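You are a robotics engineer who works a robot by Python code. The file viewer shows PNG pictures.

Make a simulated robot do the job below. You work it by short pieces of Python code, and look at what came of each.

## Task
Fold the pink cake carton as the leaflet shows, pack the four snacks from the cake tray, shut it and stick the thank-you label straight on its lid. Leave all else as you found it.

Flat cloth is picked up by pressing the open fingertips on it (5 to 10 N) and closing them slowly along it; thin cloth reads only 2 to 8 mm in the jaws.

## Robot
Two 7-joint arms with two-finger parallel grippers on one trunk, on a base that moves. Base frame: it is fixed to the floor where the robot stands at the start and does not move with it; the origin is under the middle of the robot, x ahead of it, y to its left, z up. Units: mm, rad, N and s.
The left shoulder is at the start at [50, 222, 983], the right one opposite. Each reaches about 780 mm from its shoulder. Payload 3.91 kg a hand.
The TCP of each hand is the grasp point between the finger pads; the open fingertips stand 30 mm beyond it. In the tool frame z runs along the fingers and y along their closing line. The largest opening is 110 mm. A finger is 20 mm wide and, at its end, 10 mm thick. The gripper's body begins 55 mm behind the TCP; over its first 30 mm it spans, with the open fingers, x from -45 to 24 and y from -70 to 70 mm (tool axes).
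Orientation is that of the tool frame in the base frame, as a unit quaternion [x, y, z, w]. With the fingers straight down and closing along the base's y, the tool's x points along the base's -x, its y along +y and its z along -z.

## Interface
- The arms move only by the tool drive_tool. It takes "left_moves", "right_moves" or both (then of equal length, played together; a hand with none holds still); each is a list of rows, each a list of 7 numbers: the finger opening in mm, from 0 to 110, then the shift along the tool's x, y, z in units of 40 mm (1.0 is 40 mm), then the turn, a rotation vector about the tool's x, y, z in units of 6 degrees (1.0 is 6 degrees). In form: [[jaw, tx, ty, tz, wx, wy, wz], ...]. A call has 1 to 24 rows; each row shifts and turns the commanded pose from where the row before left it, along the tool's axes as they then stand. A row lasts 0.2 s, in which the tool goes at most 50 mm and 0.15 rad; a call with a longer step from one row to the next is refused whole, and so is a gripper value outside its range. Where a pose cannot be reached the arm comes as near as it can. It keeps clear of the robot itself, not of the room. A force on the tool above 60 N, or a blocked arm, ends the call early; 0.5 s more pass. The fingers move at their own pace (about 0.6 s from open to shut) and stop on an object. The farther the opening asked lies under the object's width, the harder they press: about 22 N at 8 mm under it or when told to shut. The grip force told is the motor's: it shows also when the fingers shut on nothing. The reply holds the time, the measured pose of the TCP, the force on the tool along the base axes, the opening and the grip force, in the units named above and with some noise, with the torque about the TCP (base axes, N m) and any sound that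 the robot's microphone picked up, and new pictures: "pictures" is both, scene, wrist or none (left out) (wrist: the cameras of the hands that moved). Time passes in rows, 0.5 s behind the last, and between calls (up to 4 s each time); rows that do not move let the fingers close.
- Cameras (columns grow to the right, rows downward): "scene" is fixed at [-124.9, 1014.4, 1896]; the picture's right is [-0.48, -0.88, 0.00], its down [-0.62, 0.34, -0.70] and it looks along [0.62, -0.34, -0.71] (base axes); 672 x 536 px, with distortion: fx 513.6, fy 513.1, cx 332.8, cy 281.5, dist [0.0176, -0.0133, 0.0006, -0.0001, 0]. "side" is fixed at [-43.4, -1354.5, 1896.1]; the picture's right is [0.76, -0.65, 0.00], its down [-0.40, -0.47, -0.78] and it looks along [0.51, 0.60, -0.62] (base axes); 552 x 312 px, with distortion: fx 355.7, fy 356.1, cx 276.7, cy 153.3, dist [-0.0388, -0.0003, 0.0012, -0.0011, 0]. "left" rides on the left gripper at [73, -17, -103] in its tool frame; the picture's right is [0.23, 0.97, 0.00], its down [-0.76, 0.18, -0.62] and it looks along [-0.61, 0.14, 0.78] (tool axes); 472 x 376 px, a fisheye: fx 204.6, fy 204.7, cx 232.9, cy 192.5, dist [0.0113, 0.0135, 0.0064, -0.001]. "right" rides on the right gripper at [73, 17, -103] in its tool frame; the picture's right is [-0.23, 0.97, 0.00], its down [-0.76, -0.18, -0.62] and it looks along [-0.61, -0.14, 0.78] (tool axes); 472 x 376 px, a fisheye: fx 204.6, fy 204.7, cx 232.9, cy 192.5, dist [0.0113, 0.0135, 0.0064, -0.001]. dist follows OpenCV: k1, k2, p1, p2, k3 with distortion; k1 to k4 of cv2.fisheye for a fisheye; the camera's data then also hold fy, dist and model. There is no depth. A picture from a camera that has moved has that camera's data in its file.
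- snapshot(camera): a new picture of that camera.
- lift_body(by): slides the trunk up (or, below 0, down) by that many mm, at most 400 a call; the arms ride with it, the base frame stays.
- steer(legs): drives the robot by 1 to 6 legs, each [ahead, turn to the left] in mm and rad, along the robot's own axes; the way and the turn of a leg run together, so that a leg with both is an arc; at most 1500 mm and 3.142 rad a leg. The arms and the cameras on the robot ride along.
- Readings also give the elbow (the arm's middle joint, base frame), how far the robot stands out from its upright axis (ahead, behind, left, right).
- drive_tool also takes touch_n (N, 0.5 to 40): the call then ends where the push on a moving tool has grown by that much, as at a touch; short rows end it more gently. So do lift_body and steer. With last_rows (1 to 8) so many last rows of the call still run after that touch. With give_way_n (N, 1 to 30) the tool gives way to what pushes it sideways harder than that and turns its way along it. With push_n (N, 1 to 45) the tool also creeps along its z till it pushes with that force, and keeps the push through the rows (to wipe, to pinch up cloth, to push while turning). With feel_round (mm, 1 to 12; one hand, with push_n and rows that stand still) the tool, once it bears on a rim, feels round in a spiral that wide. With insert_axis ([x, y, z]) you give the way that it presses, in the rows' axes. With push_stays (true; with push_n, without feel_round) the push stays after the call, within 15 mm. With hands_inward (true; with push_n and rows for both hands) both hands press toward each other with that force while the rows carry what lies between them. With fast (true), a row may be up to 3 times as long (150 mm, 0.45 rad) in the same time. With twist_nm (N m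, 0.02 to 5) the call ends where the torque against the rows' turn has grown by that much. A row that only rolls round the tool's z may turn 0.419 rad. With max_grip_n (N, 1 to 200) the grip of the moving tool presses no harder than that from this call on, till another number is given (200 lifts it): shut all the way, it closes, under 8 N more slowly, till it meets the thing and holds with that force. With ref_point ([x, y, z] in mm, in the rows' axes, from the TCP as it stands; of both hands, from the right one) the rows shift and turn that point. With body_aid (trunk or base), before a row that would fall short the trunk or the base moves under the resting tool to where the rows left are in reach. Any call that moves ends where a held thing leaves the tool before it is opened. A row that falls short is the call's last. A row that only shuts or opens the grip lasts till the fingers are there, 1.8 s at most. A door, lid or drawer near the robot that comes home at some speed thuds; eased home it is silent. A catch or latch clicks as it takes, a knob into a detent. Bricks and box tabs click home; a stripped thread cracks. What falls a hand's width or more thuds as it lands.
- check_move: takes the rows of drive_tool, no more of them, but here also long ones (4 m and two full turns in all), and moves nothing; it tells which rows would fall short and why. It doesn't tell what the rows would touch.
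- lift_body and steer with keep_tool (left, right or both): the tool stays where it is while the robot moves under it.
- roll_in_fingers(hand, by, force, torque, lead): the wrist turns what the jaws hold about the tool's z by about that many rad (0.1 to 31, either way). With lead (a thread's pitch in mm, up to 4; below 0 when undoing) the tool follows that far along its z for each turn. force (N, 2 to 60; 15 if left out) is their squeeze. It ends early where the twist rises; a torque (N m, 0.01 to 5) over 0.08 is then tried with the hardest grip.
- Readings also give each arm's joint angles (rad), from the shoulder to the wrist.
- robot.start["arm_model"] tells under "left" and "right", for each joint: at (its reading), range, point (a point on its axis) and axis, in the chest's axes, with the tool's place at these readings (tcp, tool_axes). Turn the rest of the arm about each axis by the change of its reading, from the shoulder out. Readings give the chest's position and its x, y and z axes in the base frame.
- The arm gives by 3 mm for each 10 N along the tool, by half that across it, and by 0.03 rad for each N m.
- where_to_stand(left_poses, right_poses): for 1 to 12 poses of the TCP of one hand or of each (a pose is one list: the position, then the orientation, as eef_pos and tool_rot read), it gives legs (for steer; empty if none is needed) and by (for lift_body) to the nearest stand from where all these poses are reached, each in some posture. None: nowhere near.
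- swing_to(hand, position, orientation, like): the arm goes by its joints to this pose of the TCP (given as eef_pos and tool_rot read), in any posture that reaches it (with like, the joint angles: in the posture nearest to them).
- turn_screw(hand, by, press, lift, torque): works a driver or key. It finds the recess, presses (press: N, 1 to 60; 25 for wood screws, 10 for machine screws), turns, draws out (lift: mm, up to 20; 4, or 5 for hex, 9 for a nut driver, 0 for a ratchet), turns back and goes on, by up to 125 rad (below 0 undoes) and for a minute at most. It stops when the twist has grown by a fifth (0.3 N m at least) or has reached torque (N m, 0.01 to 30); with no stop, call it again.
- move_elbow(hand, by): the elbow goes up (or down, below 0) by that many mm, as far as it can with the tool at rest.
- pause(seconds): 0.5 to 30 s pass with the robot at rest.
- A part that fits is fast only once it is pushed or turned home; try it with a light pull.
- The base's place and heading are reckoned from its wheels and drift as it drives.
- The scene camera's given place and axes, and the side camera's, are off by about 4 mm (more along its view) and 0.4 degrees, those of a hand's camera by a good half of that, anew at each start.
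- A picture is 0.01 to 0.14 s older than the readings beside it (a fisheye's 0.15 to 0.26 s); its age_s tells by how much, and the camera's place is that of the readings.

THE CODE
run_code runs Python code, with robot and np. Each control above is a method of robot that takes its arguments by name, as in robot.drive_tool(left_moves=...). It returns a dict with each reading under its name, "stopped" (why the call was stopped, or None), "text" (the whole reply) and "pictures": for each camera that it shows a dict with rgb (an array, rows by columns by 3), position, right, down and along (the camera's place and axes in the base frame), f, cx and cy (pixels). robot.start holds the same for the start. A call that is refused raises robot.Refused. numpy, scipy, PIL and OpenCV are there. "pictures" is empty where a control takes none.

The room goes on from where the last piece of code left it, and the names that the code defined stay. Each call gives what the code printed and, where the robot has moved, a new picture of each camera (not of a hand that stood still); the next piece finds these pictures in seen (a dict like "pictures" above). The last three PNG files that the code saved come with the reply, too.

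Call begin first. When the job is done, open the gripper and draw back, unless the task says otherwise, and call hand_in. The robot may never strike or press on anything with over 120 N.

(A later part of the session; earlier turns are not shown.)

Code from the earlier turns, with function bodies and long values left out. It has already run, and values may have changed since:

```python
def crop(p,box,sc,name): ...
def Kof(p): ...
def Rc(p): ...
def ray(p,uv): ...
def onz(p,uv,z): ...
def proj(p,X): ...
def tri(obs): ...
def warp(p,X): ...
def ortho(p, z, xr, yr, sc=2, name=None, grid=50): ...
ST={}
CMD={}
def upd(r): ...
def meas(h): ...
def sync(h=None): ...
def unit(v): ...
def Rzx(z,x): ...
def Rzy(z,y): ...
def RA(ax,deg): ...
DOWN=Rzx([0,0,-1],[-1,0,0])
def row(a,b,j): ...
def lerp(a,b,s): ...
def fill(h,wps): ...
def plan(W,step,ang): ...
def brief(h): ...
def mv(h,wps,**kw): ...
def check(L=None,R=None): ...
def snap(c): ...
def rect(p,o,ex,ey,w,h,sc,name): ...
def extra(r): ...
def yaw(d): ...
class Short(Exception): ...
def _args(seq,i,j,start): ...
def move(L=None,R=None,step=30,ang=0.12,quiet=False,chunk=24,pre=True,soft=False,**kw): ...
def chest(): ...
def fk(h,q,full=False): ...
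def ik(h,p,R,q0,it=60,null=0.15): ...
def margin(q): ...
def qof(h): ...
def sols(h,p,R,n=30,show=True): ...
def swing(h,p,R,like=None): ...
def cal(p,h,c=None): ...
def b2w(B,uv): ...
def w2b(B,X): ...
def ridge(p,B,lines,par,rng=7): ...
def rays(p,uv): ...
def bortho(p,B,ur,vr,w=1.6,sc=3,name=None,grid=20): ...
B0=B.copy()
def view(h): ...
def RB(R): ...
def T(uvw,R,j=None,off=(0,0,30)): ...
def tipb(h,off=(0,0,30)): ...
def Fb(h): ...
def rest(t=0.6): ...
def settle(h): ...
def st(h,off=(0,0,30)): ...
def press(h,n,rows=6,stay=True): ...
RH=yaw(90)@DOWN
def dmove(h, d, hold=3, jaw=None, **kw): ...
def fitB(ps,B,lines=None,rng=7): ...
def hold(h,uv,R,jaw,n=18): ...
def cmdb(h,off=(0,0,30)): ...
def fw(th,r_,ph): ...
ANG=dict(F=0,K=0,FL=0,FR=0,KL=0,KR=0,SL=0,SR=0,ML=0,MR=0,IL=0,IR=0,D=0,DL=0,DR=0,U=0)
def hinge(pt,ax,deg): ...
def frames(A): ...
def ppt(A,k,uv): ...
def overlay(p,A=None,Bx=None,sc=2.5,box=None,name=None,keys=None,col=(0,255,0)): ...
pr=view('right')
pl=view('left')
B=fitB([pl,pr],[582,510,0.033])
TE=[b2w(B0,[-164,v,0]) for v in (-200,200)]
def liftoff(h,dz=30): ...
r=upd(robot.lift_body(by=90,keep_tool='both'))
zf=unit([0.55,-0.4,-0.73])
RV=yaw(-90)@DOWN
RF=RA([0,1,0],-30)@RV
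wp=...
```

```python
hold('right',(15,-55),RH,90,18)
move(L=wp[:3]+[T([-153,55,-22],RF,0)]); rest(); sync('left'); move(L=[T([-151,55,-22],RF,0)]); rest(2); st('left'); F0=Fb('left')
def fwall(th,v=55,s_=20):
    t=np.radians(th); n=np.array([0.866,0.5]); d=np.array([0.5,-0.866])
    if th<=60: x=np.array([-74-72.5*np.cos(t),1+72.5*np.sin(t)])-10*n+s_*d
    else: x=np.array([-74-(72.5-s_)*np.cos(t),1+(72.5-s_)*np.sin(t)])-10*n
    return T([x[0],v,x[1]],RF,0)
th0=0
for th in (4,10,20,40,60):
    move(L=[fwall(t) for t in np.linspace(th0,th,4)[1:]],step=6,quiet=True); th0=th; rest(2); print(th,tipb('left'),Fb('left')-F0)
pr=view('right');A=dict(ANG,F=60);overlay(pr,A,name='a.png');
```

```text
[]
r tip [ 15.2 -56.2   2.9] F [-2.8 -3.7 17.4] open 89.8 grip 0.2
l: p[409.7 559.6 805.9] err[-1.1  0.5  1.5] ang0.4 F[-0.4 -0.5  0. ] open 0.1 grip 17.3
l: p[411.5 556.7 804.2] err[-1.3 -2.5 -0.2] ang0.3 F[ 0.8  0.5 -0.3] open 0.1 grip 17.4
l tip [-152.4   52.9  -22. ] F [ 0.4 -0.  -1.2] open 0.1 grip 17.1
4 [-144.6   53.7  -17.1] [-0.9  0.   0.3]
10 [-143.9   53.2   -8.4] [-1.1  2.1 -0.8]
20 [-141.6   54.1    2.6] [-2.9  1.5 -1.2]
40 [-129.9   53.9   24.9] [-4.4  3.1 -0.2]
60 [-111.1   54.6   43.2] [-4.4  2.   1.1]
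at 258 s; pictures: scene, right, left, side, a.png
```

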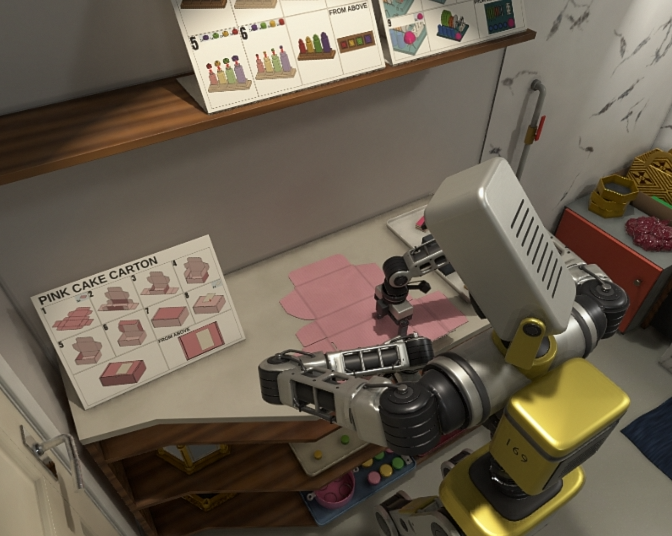

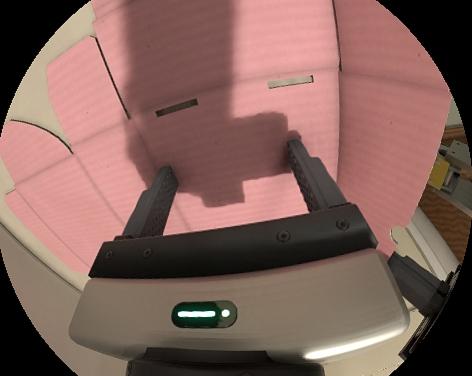

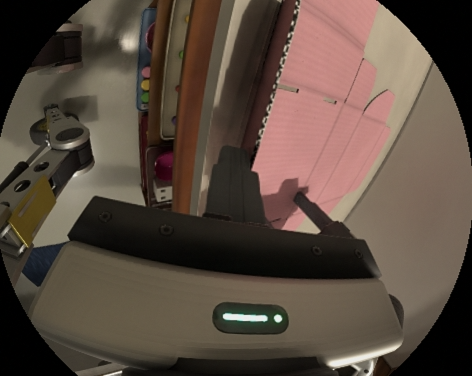

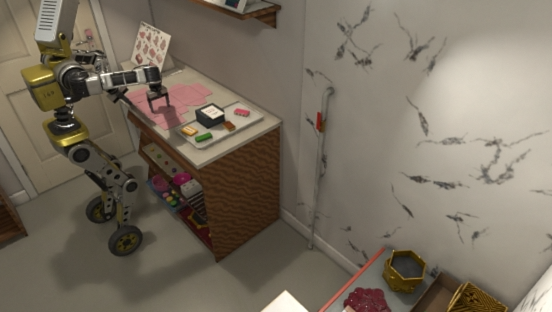

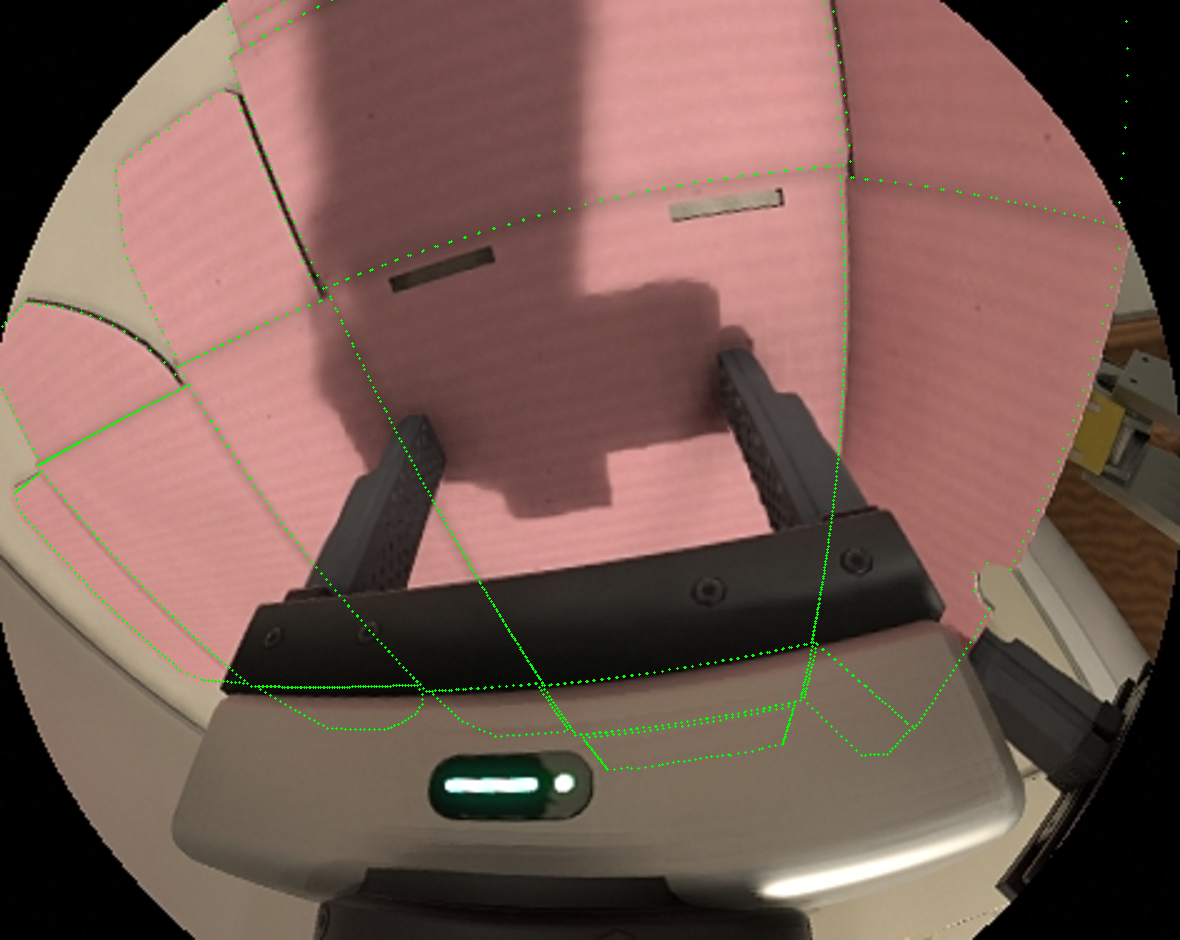

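```python
def angle_from(p,uv,k,pt,A=None,lo=-20,hi=200):
    A=dict(A or ANG);best=None
    for a in np.arange(lo,hi,0.25):
        A[k[0]]=a; e=np.linalg.norm(proj(p,b2w(B,ppt(A,k[1],pt)))-uv)
        if best is None or e<best[1]: best=(a,e)
    return best
for th in (80,100):
    move(L=[fwall(t) for t in np.linspace(th0,th,4)[1:]],step=6,quiet=True); th0=th; rest(1.5); print(th,tipb('left'),Fb('left')-F0)
pr=view('right');overlay(pr,dict(ANG,F=100),name='a.png',sc=2);
for th in (90,80,70,55):
    move(L=[fwall(t) for t in np.linspace(th0,th,3)[1:]],step=6,quiet=True); th0=th; rest(1.5); print(th,tipb('left'),Fb('left')-F0)
pr=view('right');overlay(pr,dict(ANG,F=70),name='b.png',sc=2.5);
```

```text
80 [-94.2  53.8  49.2] [-5.5  1.5  3.6]
100 [-74.   52.9  49.2] [-3.8  1.8  4.1]
90 [-83.1  52.7  48. ] [-2.  -0.9  2.3]
80 [-92.1  55.   48.7] [-2.1  1.3  0.1]
70 [-100.7   54.    46.8] [-1.4 -0.7  1.8]
55 [-113.9   53.8   37.9] [-0.7 -0.4  1.3]
at 274 s; pictures: scene, left, side, a.png, b.png
```

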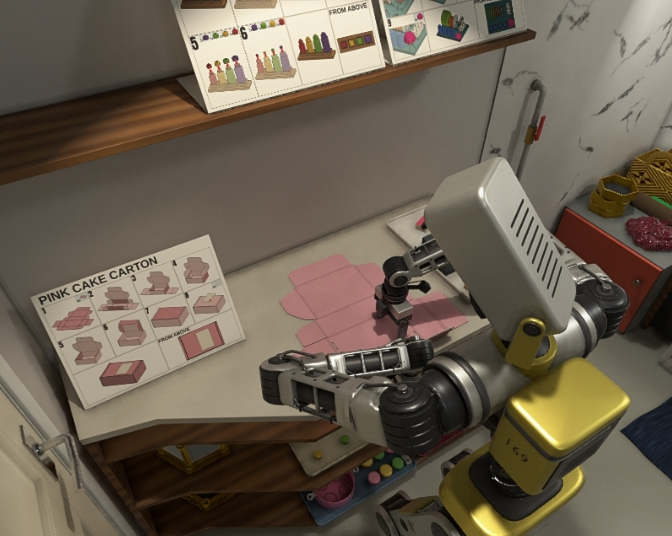

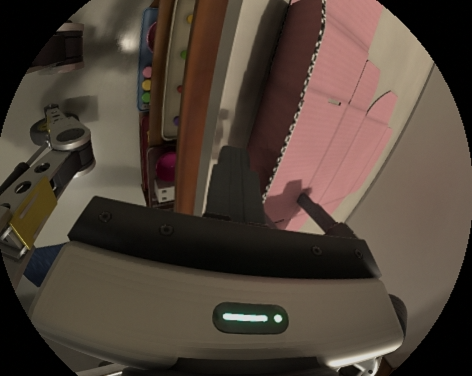

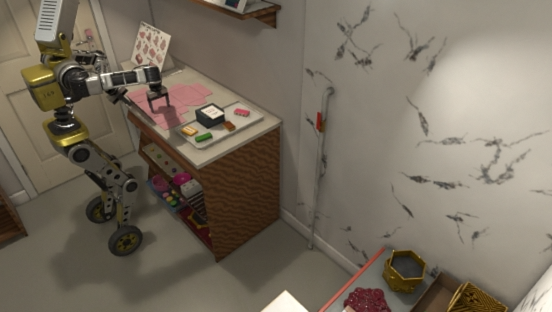

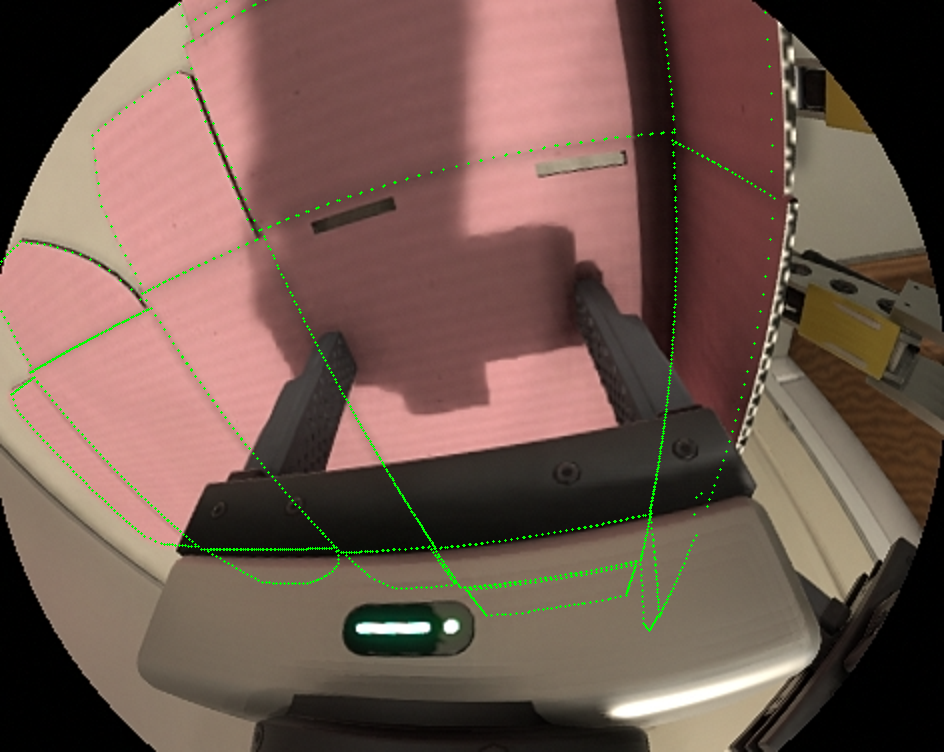

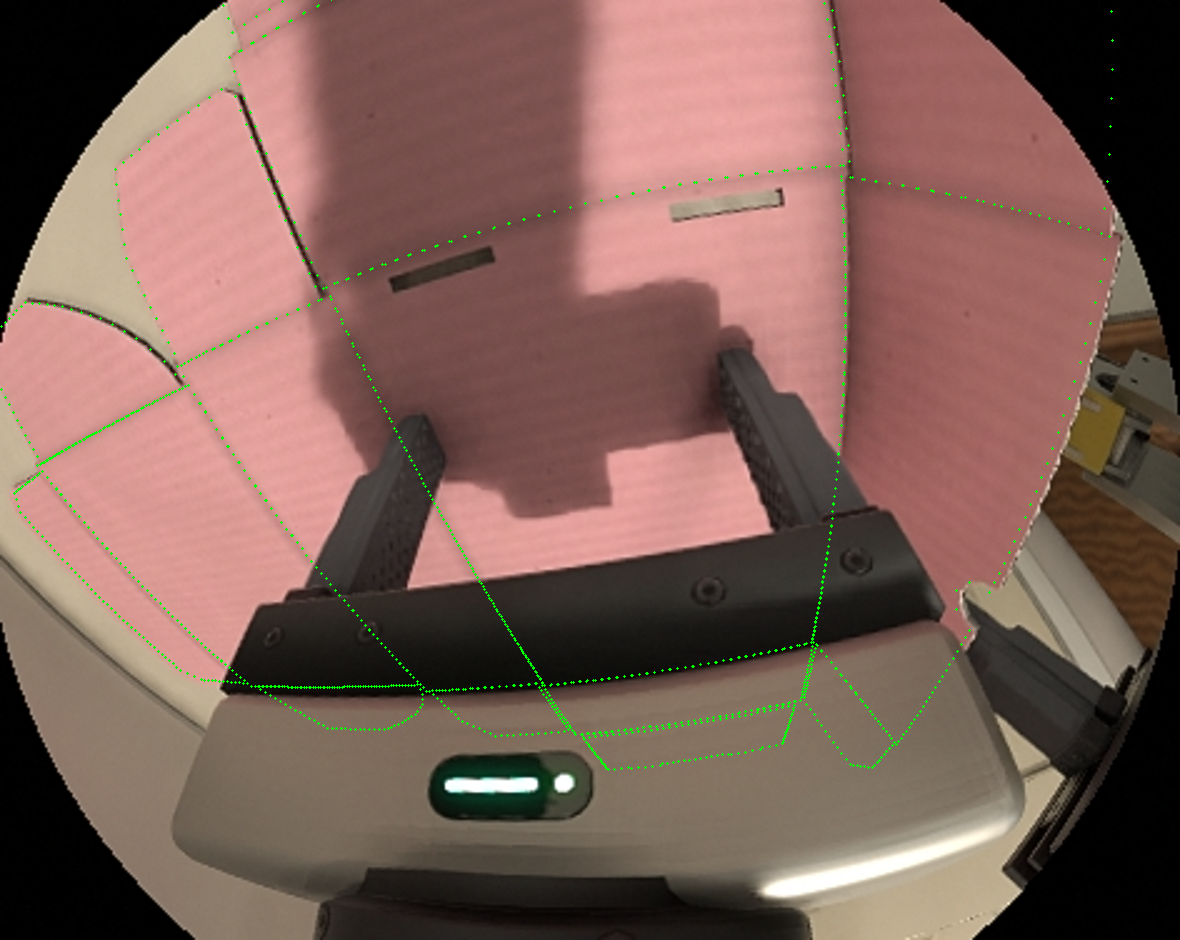

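```python
liftoff('right',15)
hold('right',(24,-55),RH,70,18)
def sweep(h,f,a,b,n=None,**kw):
    n=n or max(2,int(abs(b-a)/6)); return mv(h,[f(t) for t in np.linspace(a,b,n+1)[1:]],quiet=True,**kw)
sweep('left',fwall,55,119); rest(1.5); st('left')
pr=view('right');overlay(pr,dict(ANG,F=116),name='a.png',sc=2,keys=['F','FR','base']);
sweep('left',fwall,119,68); rest(2)
pr=view('right');overlay(pr,dict(ANG,F=87),name='b.png',sc=2.5,keys=['F','FR','base']);
```

```text
[]
r tip [ 24.9 -55.2   2.9] F [-1.7 -2.3 17.1] open 69.8 grip 0.0
l tip [-56.8  52.7  43.8] F [-2.6 -0.2  2.7] open 0.1 grip 17.2
at 289 s; pictures: scene, right, left, side, a.png, b.png
```

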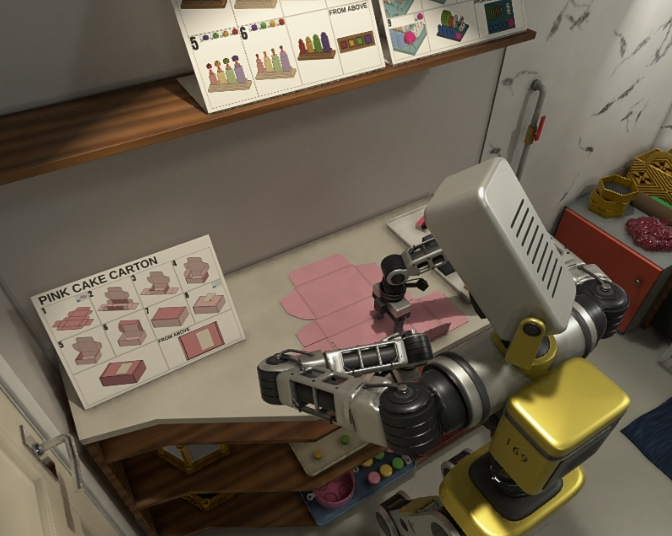

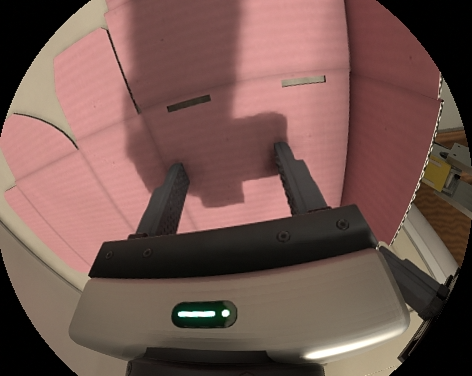

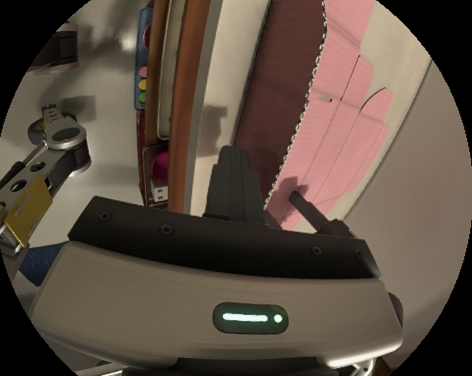

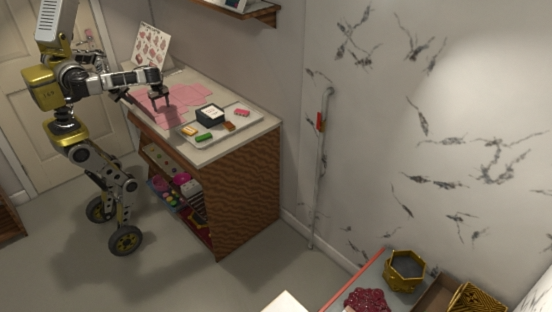

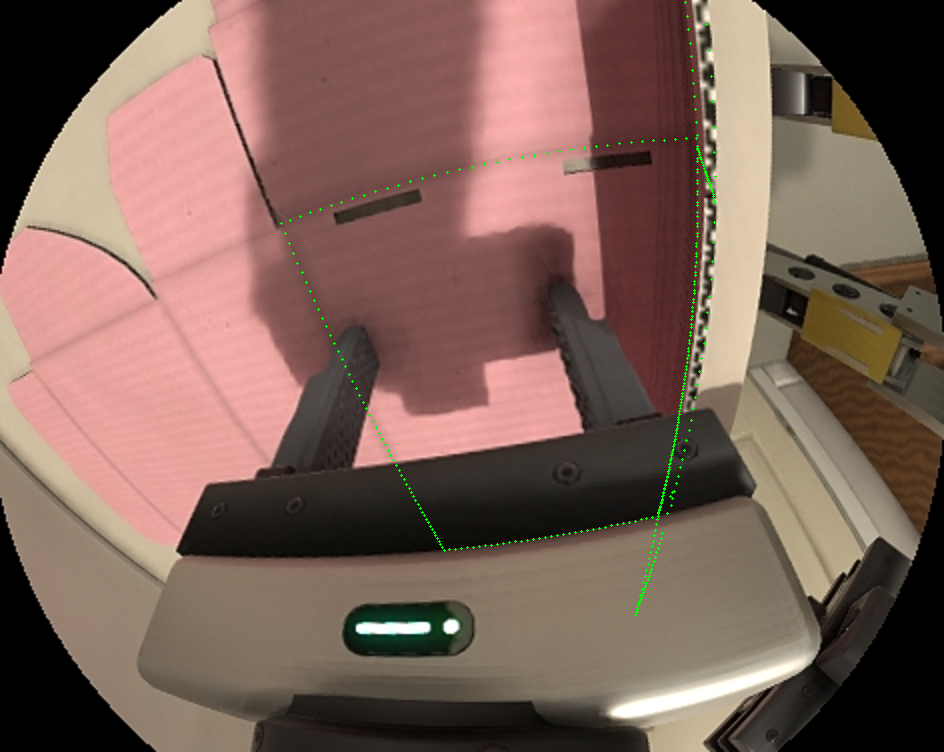

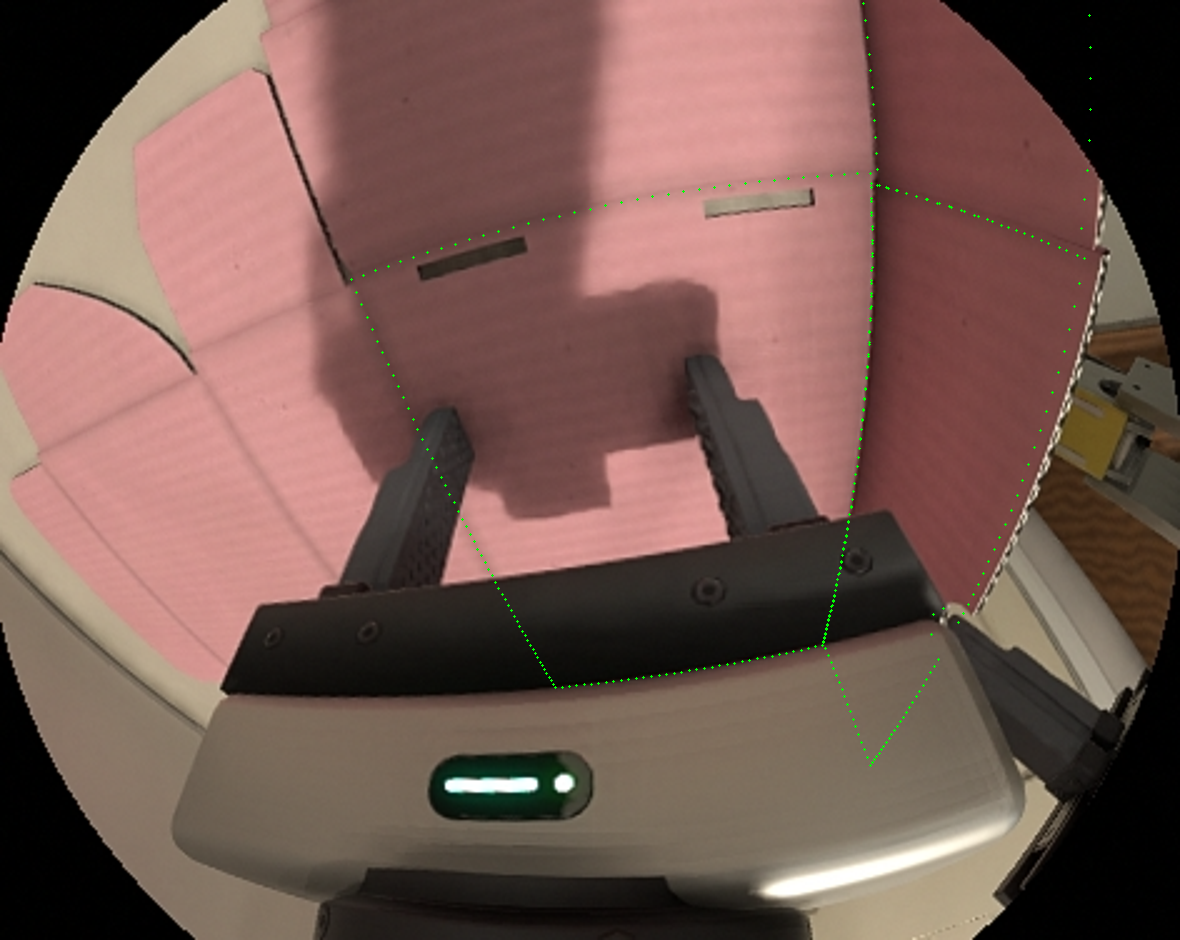

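```python
def edge_angle(p,pix,hk,panel,a,b,lo,hi,A=None):
    A=dict(A or ANG);pts=np.array(a,float)+np.linspace(0,1,200)[:,None]*(np.array(b,float)-a);best=(0,1e9)
    for t in np.arange(lo,hi,0.25):
        A[hk]=t;uv=proj(p,b2w(B,ppt(A,panel,pts)));e=np.mean([np.linalg.norm(uv-x,axis=1).min() for x in np.atleast_2d(pix)])
        if e<best[1]: best=(t,round(e,2))
    return best
def px(x,y,sc,box=(0,0)): return np.array([(x+0.5)/sc-0.5+box[0],(y+0.5)/sc-0.5+box[1]])
print(edge_angle(pr,[px(1093,300,2.5),px(1044,470,2.5)],'F','F',(-146.5,-110),(-146.5,110),70,100))
sweep('left',fwall,68,126); rest(1.5); st('left')
sweep('left',fwall,126,72); rest(3)
pr=view('right');overlay(pr,dict(ANG,F=88),name='b.png',sc=5,box=(330,40,472,270),keys=['F','FR','base']);
```

```text
(np.float64(82.5), np.float64(0.86))
l tip [-52.8  53.   40.1] F [-2.8 -2.5  3.8] open 0.1 grip 17.4
at 299 s; pictures: scene, left, side, b.png
```

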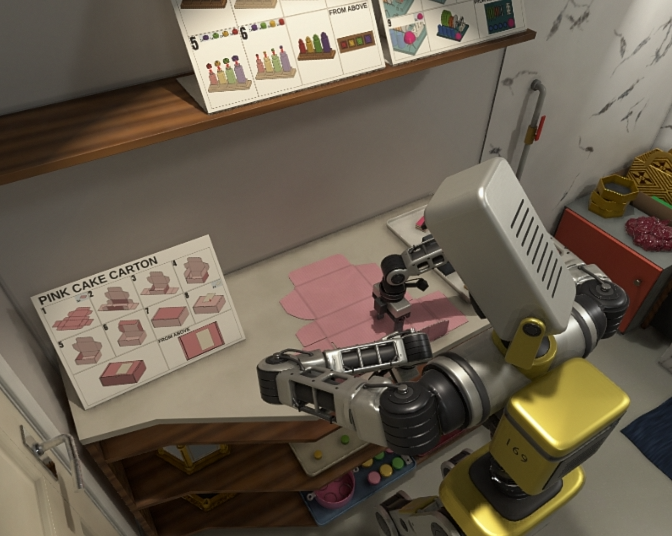

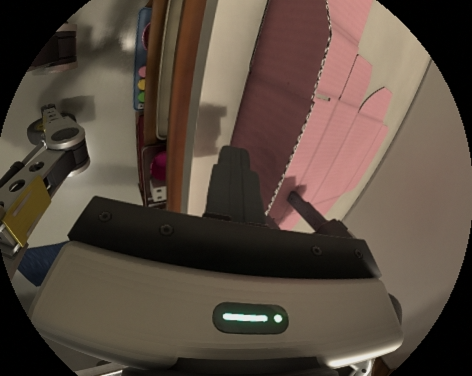

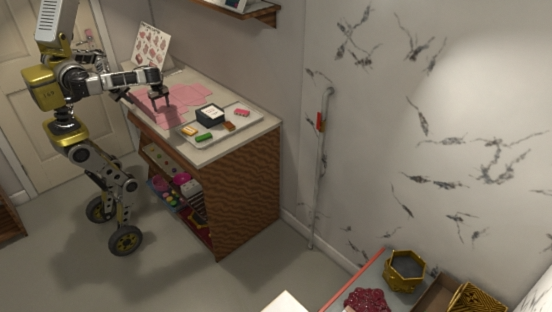

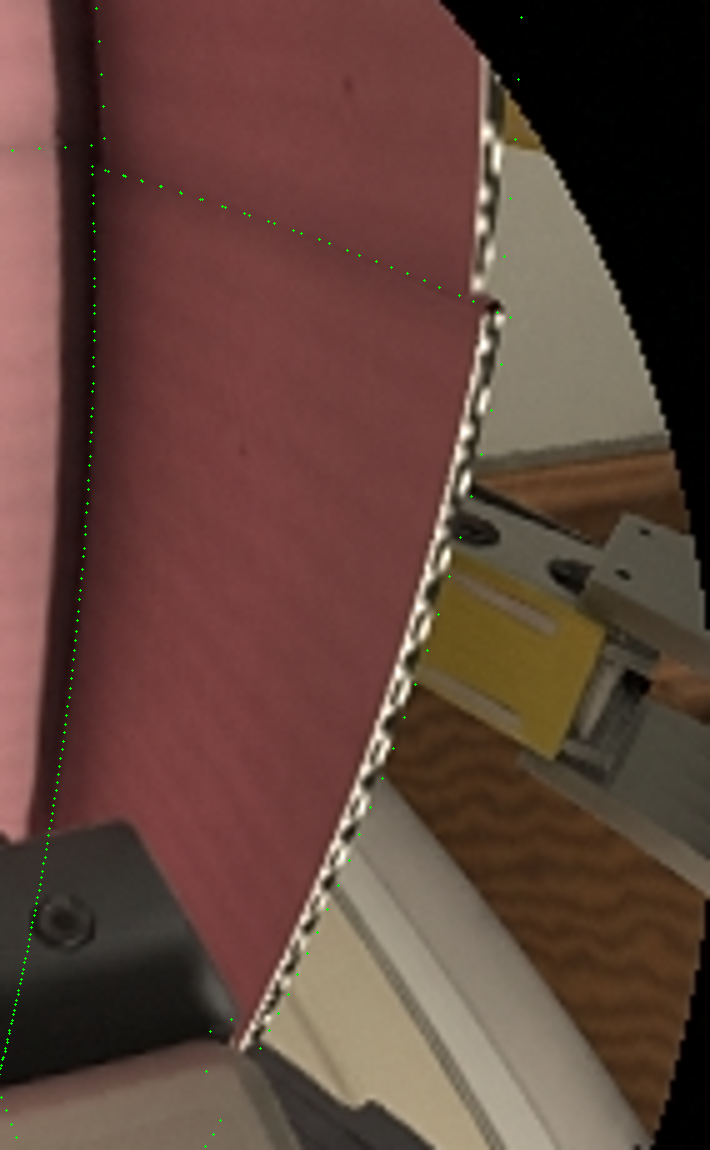

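```python
ANG['F']=90
_fr=frames
def frames(A):
    G=hinge((-74,0),(0,-1,0),A.get('P',0))
    if 'G' in A: G=A['G']@G
    return {k:G@M for k,M in _fr(A).items()}
move(L=[T([-105,55,90],RA([0,1,0],-15)@RV,0),T([-80,200,130],RV,0),T([-20,300,150],RA([1,0,0],-30)@RV,0)])
liftoff('right',60)
move(R=[T([0,-50,100],RH,40),T([-74,-40,100],RH,30)]); rest(); sync('right')
move(R=[T([-74,-40,85],RH,30),T([-74,-40,28],RH,30)],step=12)
pr=view('right'); st('right'); overlay(pr,name='a.png',sc=2.5,keys=['F','FR','base','SR']);
```

```text
l: p[551.8 822.3 976.7] err[ 0.9 -1.1  0.3] ang0.3 F[-0.1 -1.  -0.1] open 0.1 grip 16.6
r: p[506.2 467.  929.6] err[-1.4  0.  -0.8] ang0.2 F[-0.3 -0.2 -0.5] open 29.9 grip 0.0
r: p[508.4 465.8 860. ] err[ 0.8 -1.2  1.6] ang0.2 F[ 0.5  1.  -0.1] open 29.9 grip 0.1
r tip [-73.2 -40.9  29.6] F [ 0.7 -0.4  0.4] open 29.9 grip 0.0
at 307 s; pictures: scene, right, left, side, a.png
```

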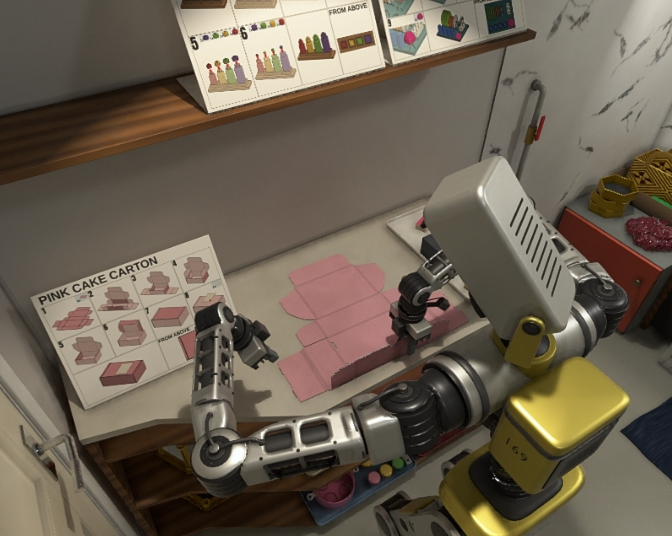

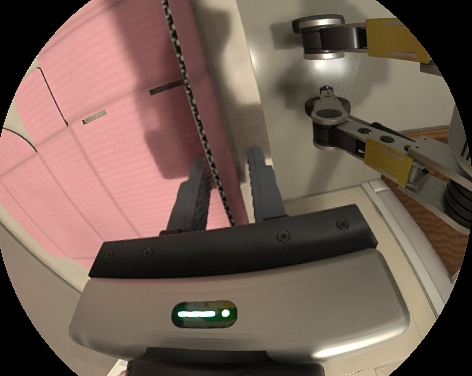

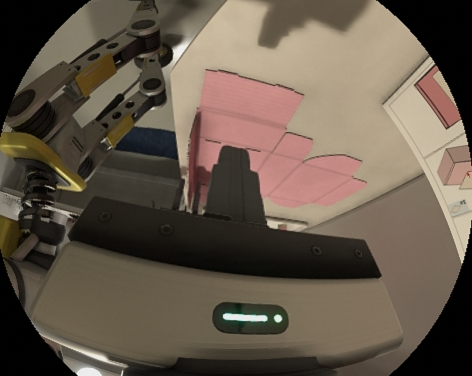

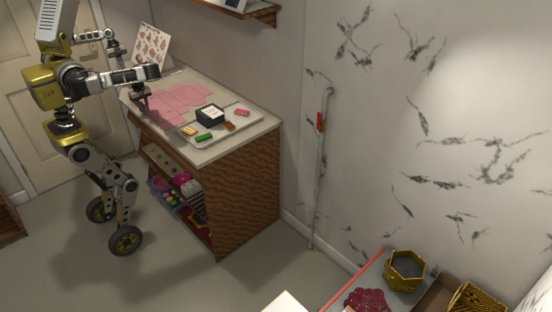

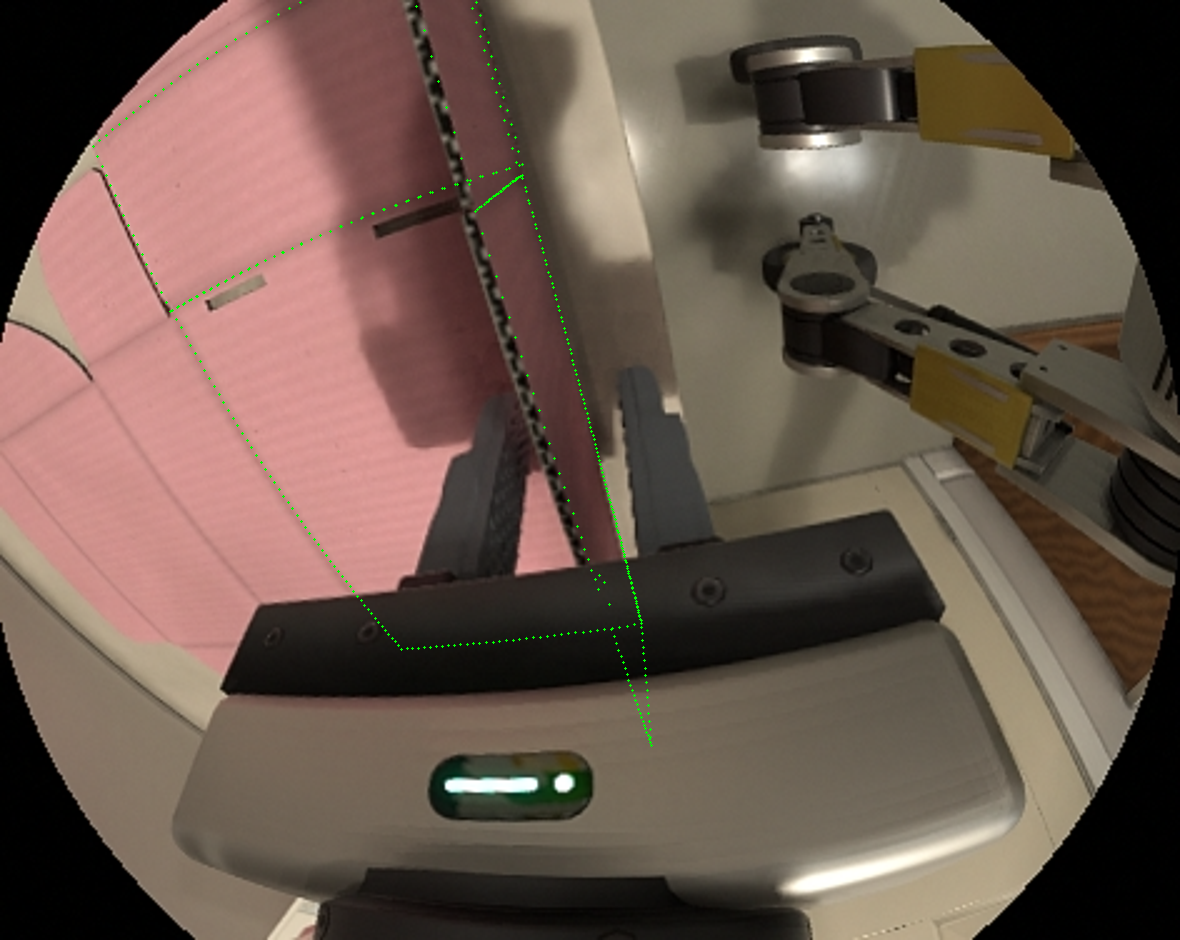

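```python
def vb(v): return yaw(np.degrees(B[2]))@np.array(v,float)
def rot_about(pose,pt,ax,deg,shift=(0,0,0),j=None):
    c=b2w(B,np.array(pt,float));R=RA(vb(ax),deg);return (c+R@(pose[0]-c)+vb(shift),R@pose[1],j)
def grip(h,j,**kw):
    r=mv(h,[(None,None,j)]*3,quiet=True,pre=False,**kw); st(h); return r
grip('right',0)
G0=CMD['right']
wp=[rot_about(G0,(-74,0,1),(0,-1,0),a,(0,0,1.5)) for a in np.arange(4,45,4)]
check(R=wp)
move(R=wp[:7]); rest(1); st('right'); print(ST['right_ft_torque'])
pl=view('left'); overlay(pl,dict(ANG,P=15,F=103,K=-5),name='a.png',sc=4,box=(130,0,430,240));
```

```text
r tip [-73.2 -40.9  29.7] F [-0.  -1.2 -0.6] open 2.8 grip 21.9
every row is in reach
r: p[480.1 464.6 853.7] err[-0.7 -1.6  0.5] ang0.3 F[-0.8  0.3  0.9] open 2.8 grip 21.8
r tip [-87.2 -41.5  27. ] F [-0.4  0.2  0.6] open 2.8 grip 22.1
[-0.04, 0.09, -0.01]
at 312 s; pictures: scene, right, side, a.png
```

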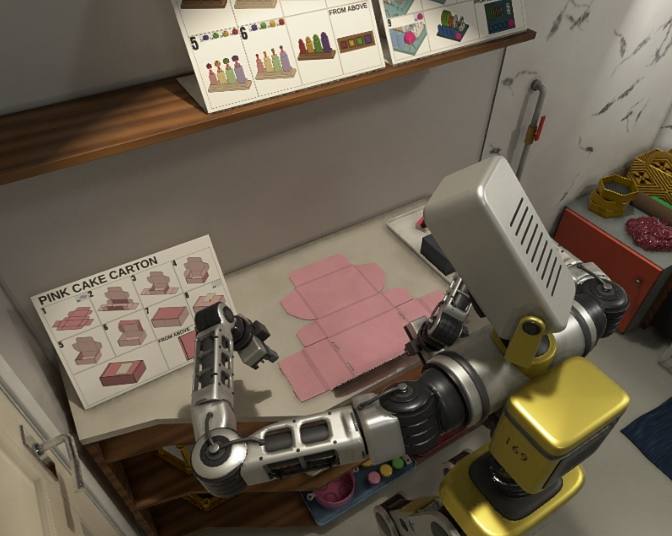

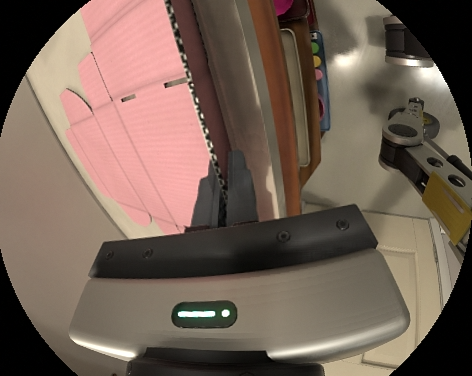

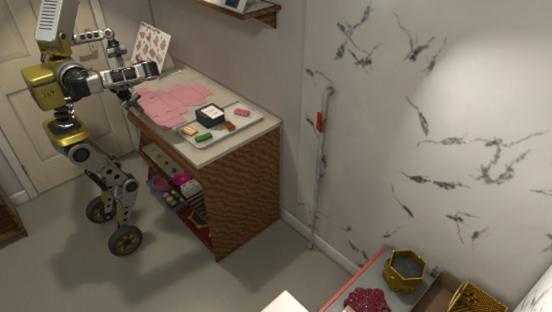

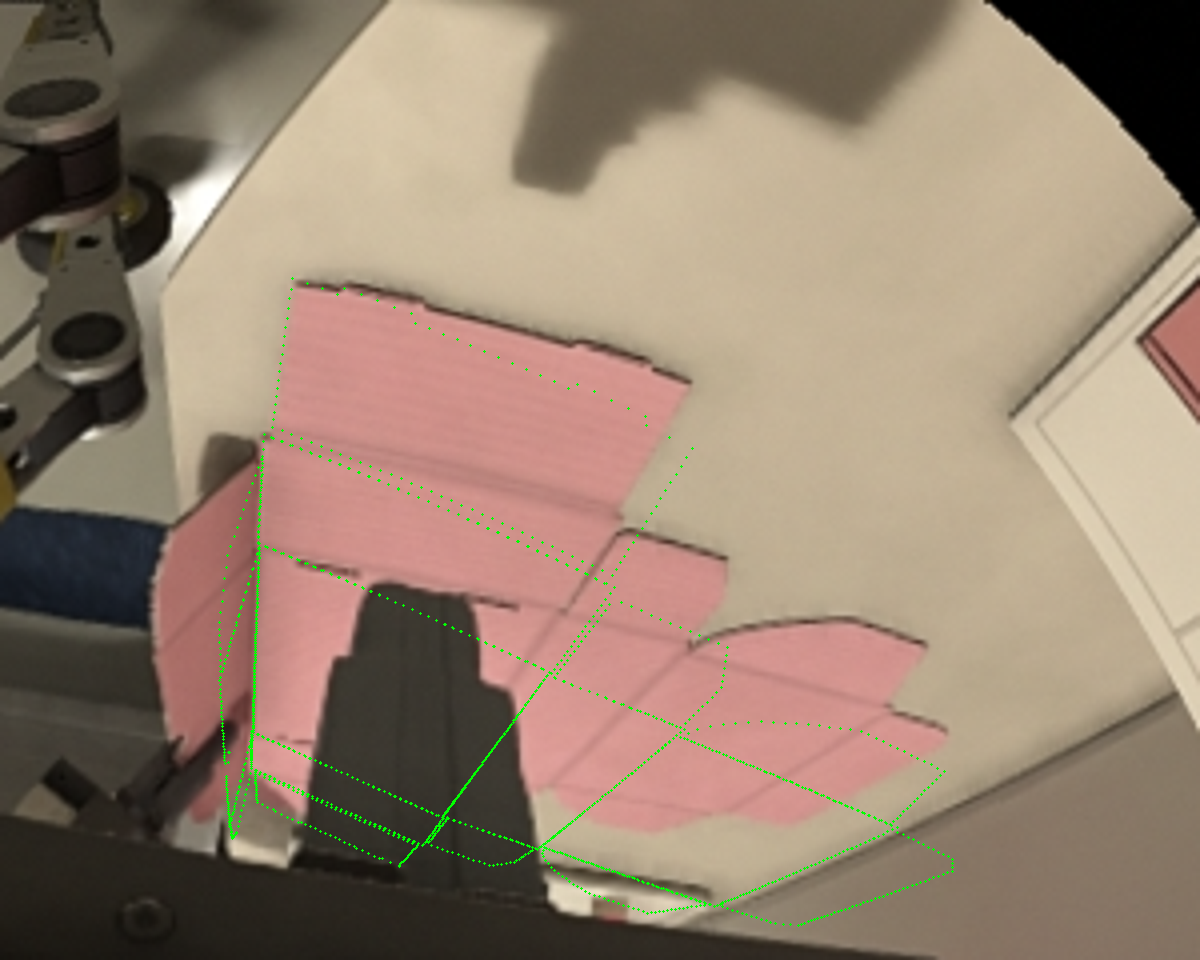

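```python
def tq(h): return (yaw(-np.degrees(B[2]))@np.array(ST[h+'_ft_torque'])).round(3).tolist()
for w in wp[7:]:
    move(R=[w],quiet=True); rest(1.5); print(Fb('right'),tq('right'))
pl=view('left'); overlay(pl,dict(ANG,P=0,F=46),name='a.png',sc=4,box=(130,0,430,240));
```

```text
[ 0.3  0.4 -0.6] [-0.008, 0.08, 0.0]
[ 0.1  0.6 -0.4] [-0.048, 0.071, 0.03]
[0.2 0.1 0.3] [-0.016, 0.141, 0.03]
[ 0.6 -0.5 -0.3] [0.002, 0.08, -0.02]
at 320 s; pictures: scene, right, side, a.png
```

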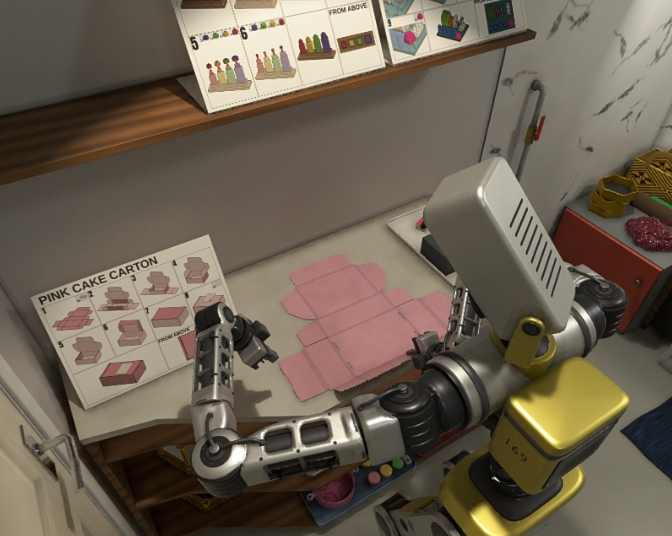

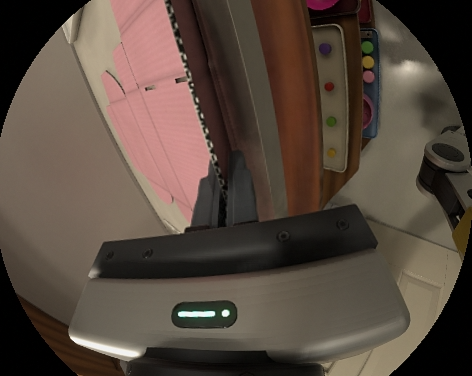

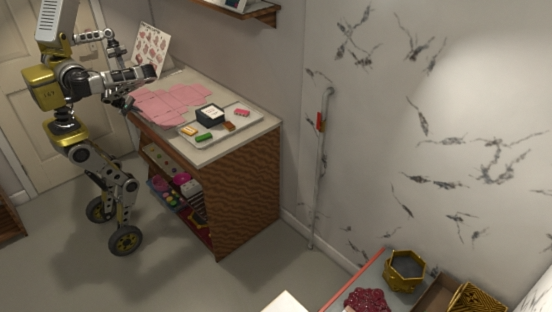

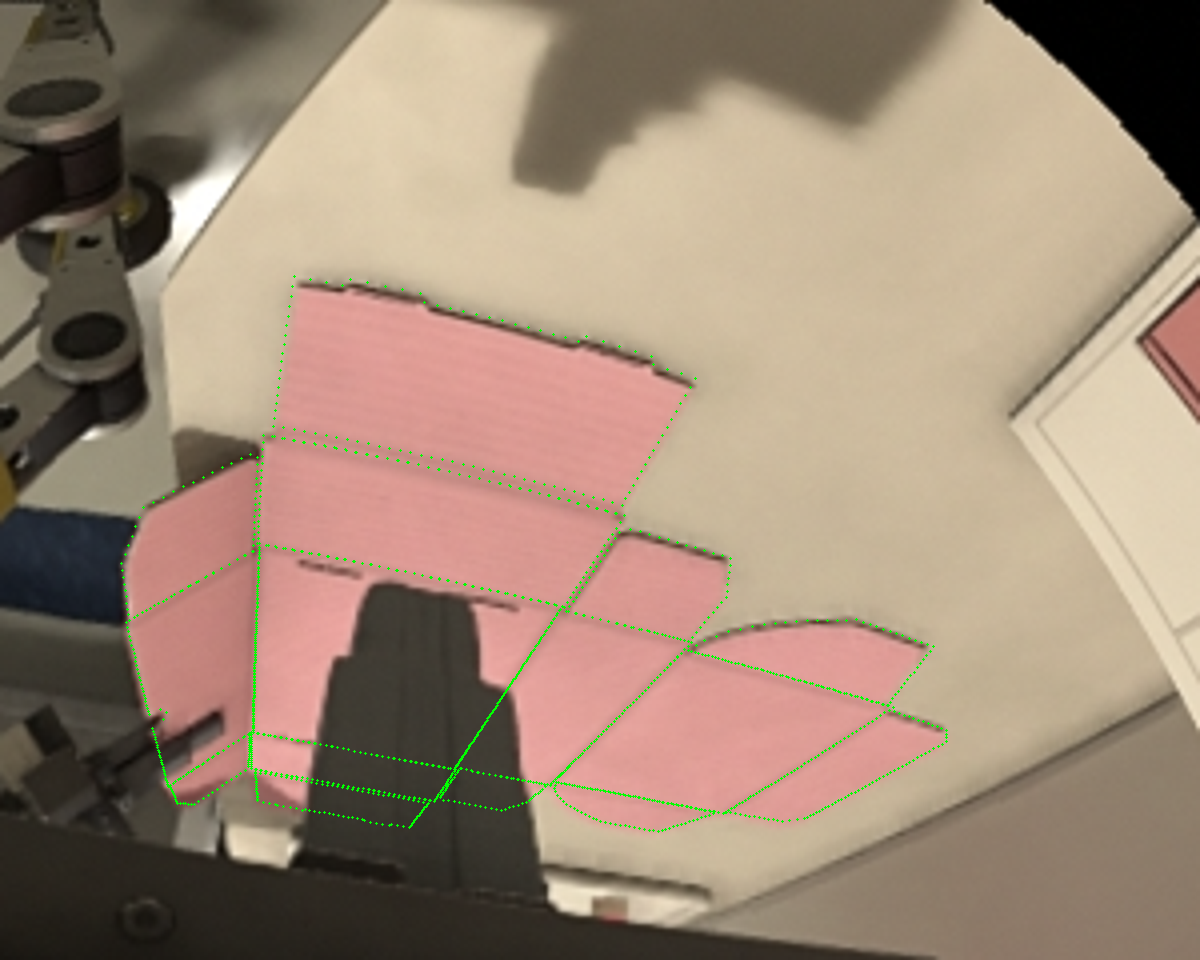

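```python
move(R=[rot_about(G0,(-74,0,1),(0,-1,0),a,(0,0,1.5)) for a in np.arange(40,-1,-5)],quiet=True)
move(R=[rot_about(G0,(-74,0,1),(0,-1,0),-10,(0,0,180))],step=12); rest(1); print(Fb('right'),tq('right'))
pl=view('left'); ps=cal(snap('scene'),'scene')
Gm=np.eye(4);Gm[2,3]=180
A=dict(ANG,G=Gm,P=-27,F=73,K=3,D=2); overlay(pl,A,name='a.png',sc=4,box=(130,0,430,240)); overlay(ps,A,name='b.png',sc=4,box=(240,200,500,420));
def earpose(hu,hw,al,j,s_=47,v=132,skew=10,side=1):
    a=np.radians(al);e=np.array([np.cos(a),0,np.sin(a)]);k=np.radians(skew)
    z=np.array([0,-side,0])*np.cos(k)-e*np.sin(k)
    return T(np.array([hu,v*side,hw])+e*s_,Rzx(z,e),j)
print(qof('left').tolist())
for al in (-23,60,140):
    w=earpose(57,100,al,0); print(al); sols('left',w[0],w[1],n=14)
```

```text
r: p[ 517.4  463.4 1040.1] err[-0.  -3.9  2.6] ang0.4 F[-0.4 -0.1  0. ] open 2.8 grip 22.7
[-0.2 -0.3 -0.4] [-0.01, -0.01, -0.03]
[1.138, 1.258, -1.134, 1.702, 1.934, -1.422, -1.218]
-23
60
[ 1.08  0.67 -1.32  0.94 -0.39  1.39 -1.29] m0.61 elbow [ 395.3  896.6 1057.3]
[ 1.51  0.57 -2.34  0.94 -2.7  -1.4   1.46] m0.16 elbow [ 434.3  879.1 1140.8]
140
[ 0.31  0.57 -0.24  1.51 -1.11  1.32 -2.29] m0.69 elbow [274.3 876.9 934.5]
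[ 1.54  0.9  -2.3   1.51 -2.66 -0.99 -0.15] m0.20 elbow [ 370.2  949.7 1150.4]
[ 1.69 -0.13  2.57  1.51 -1.29 -1.99 -0.56] m0.00 elbow [ 484.2  703.6 1186.8]
at 328 s; pictures: scene, right, side, a.png, b.png
```

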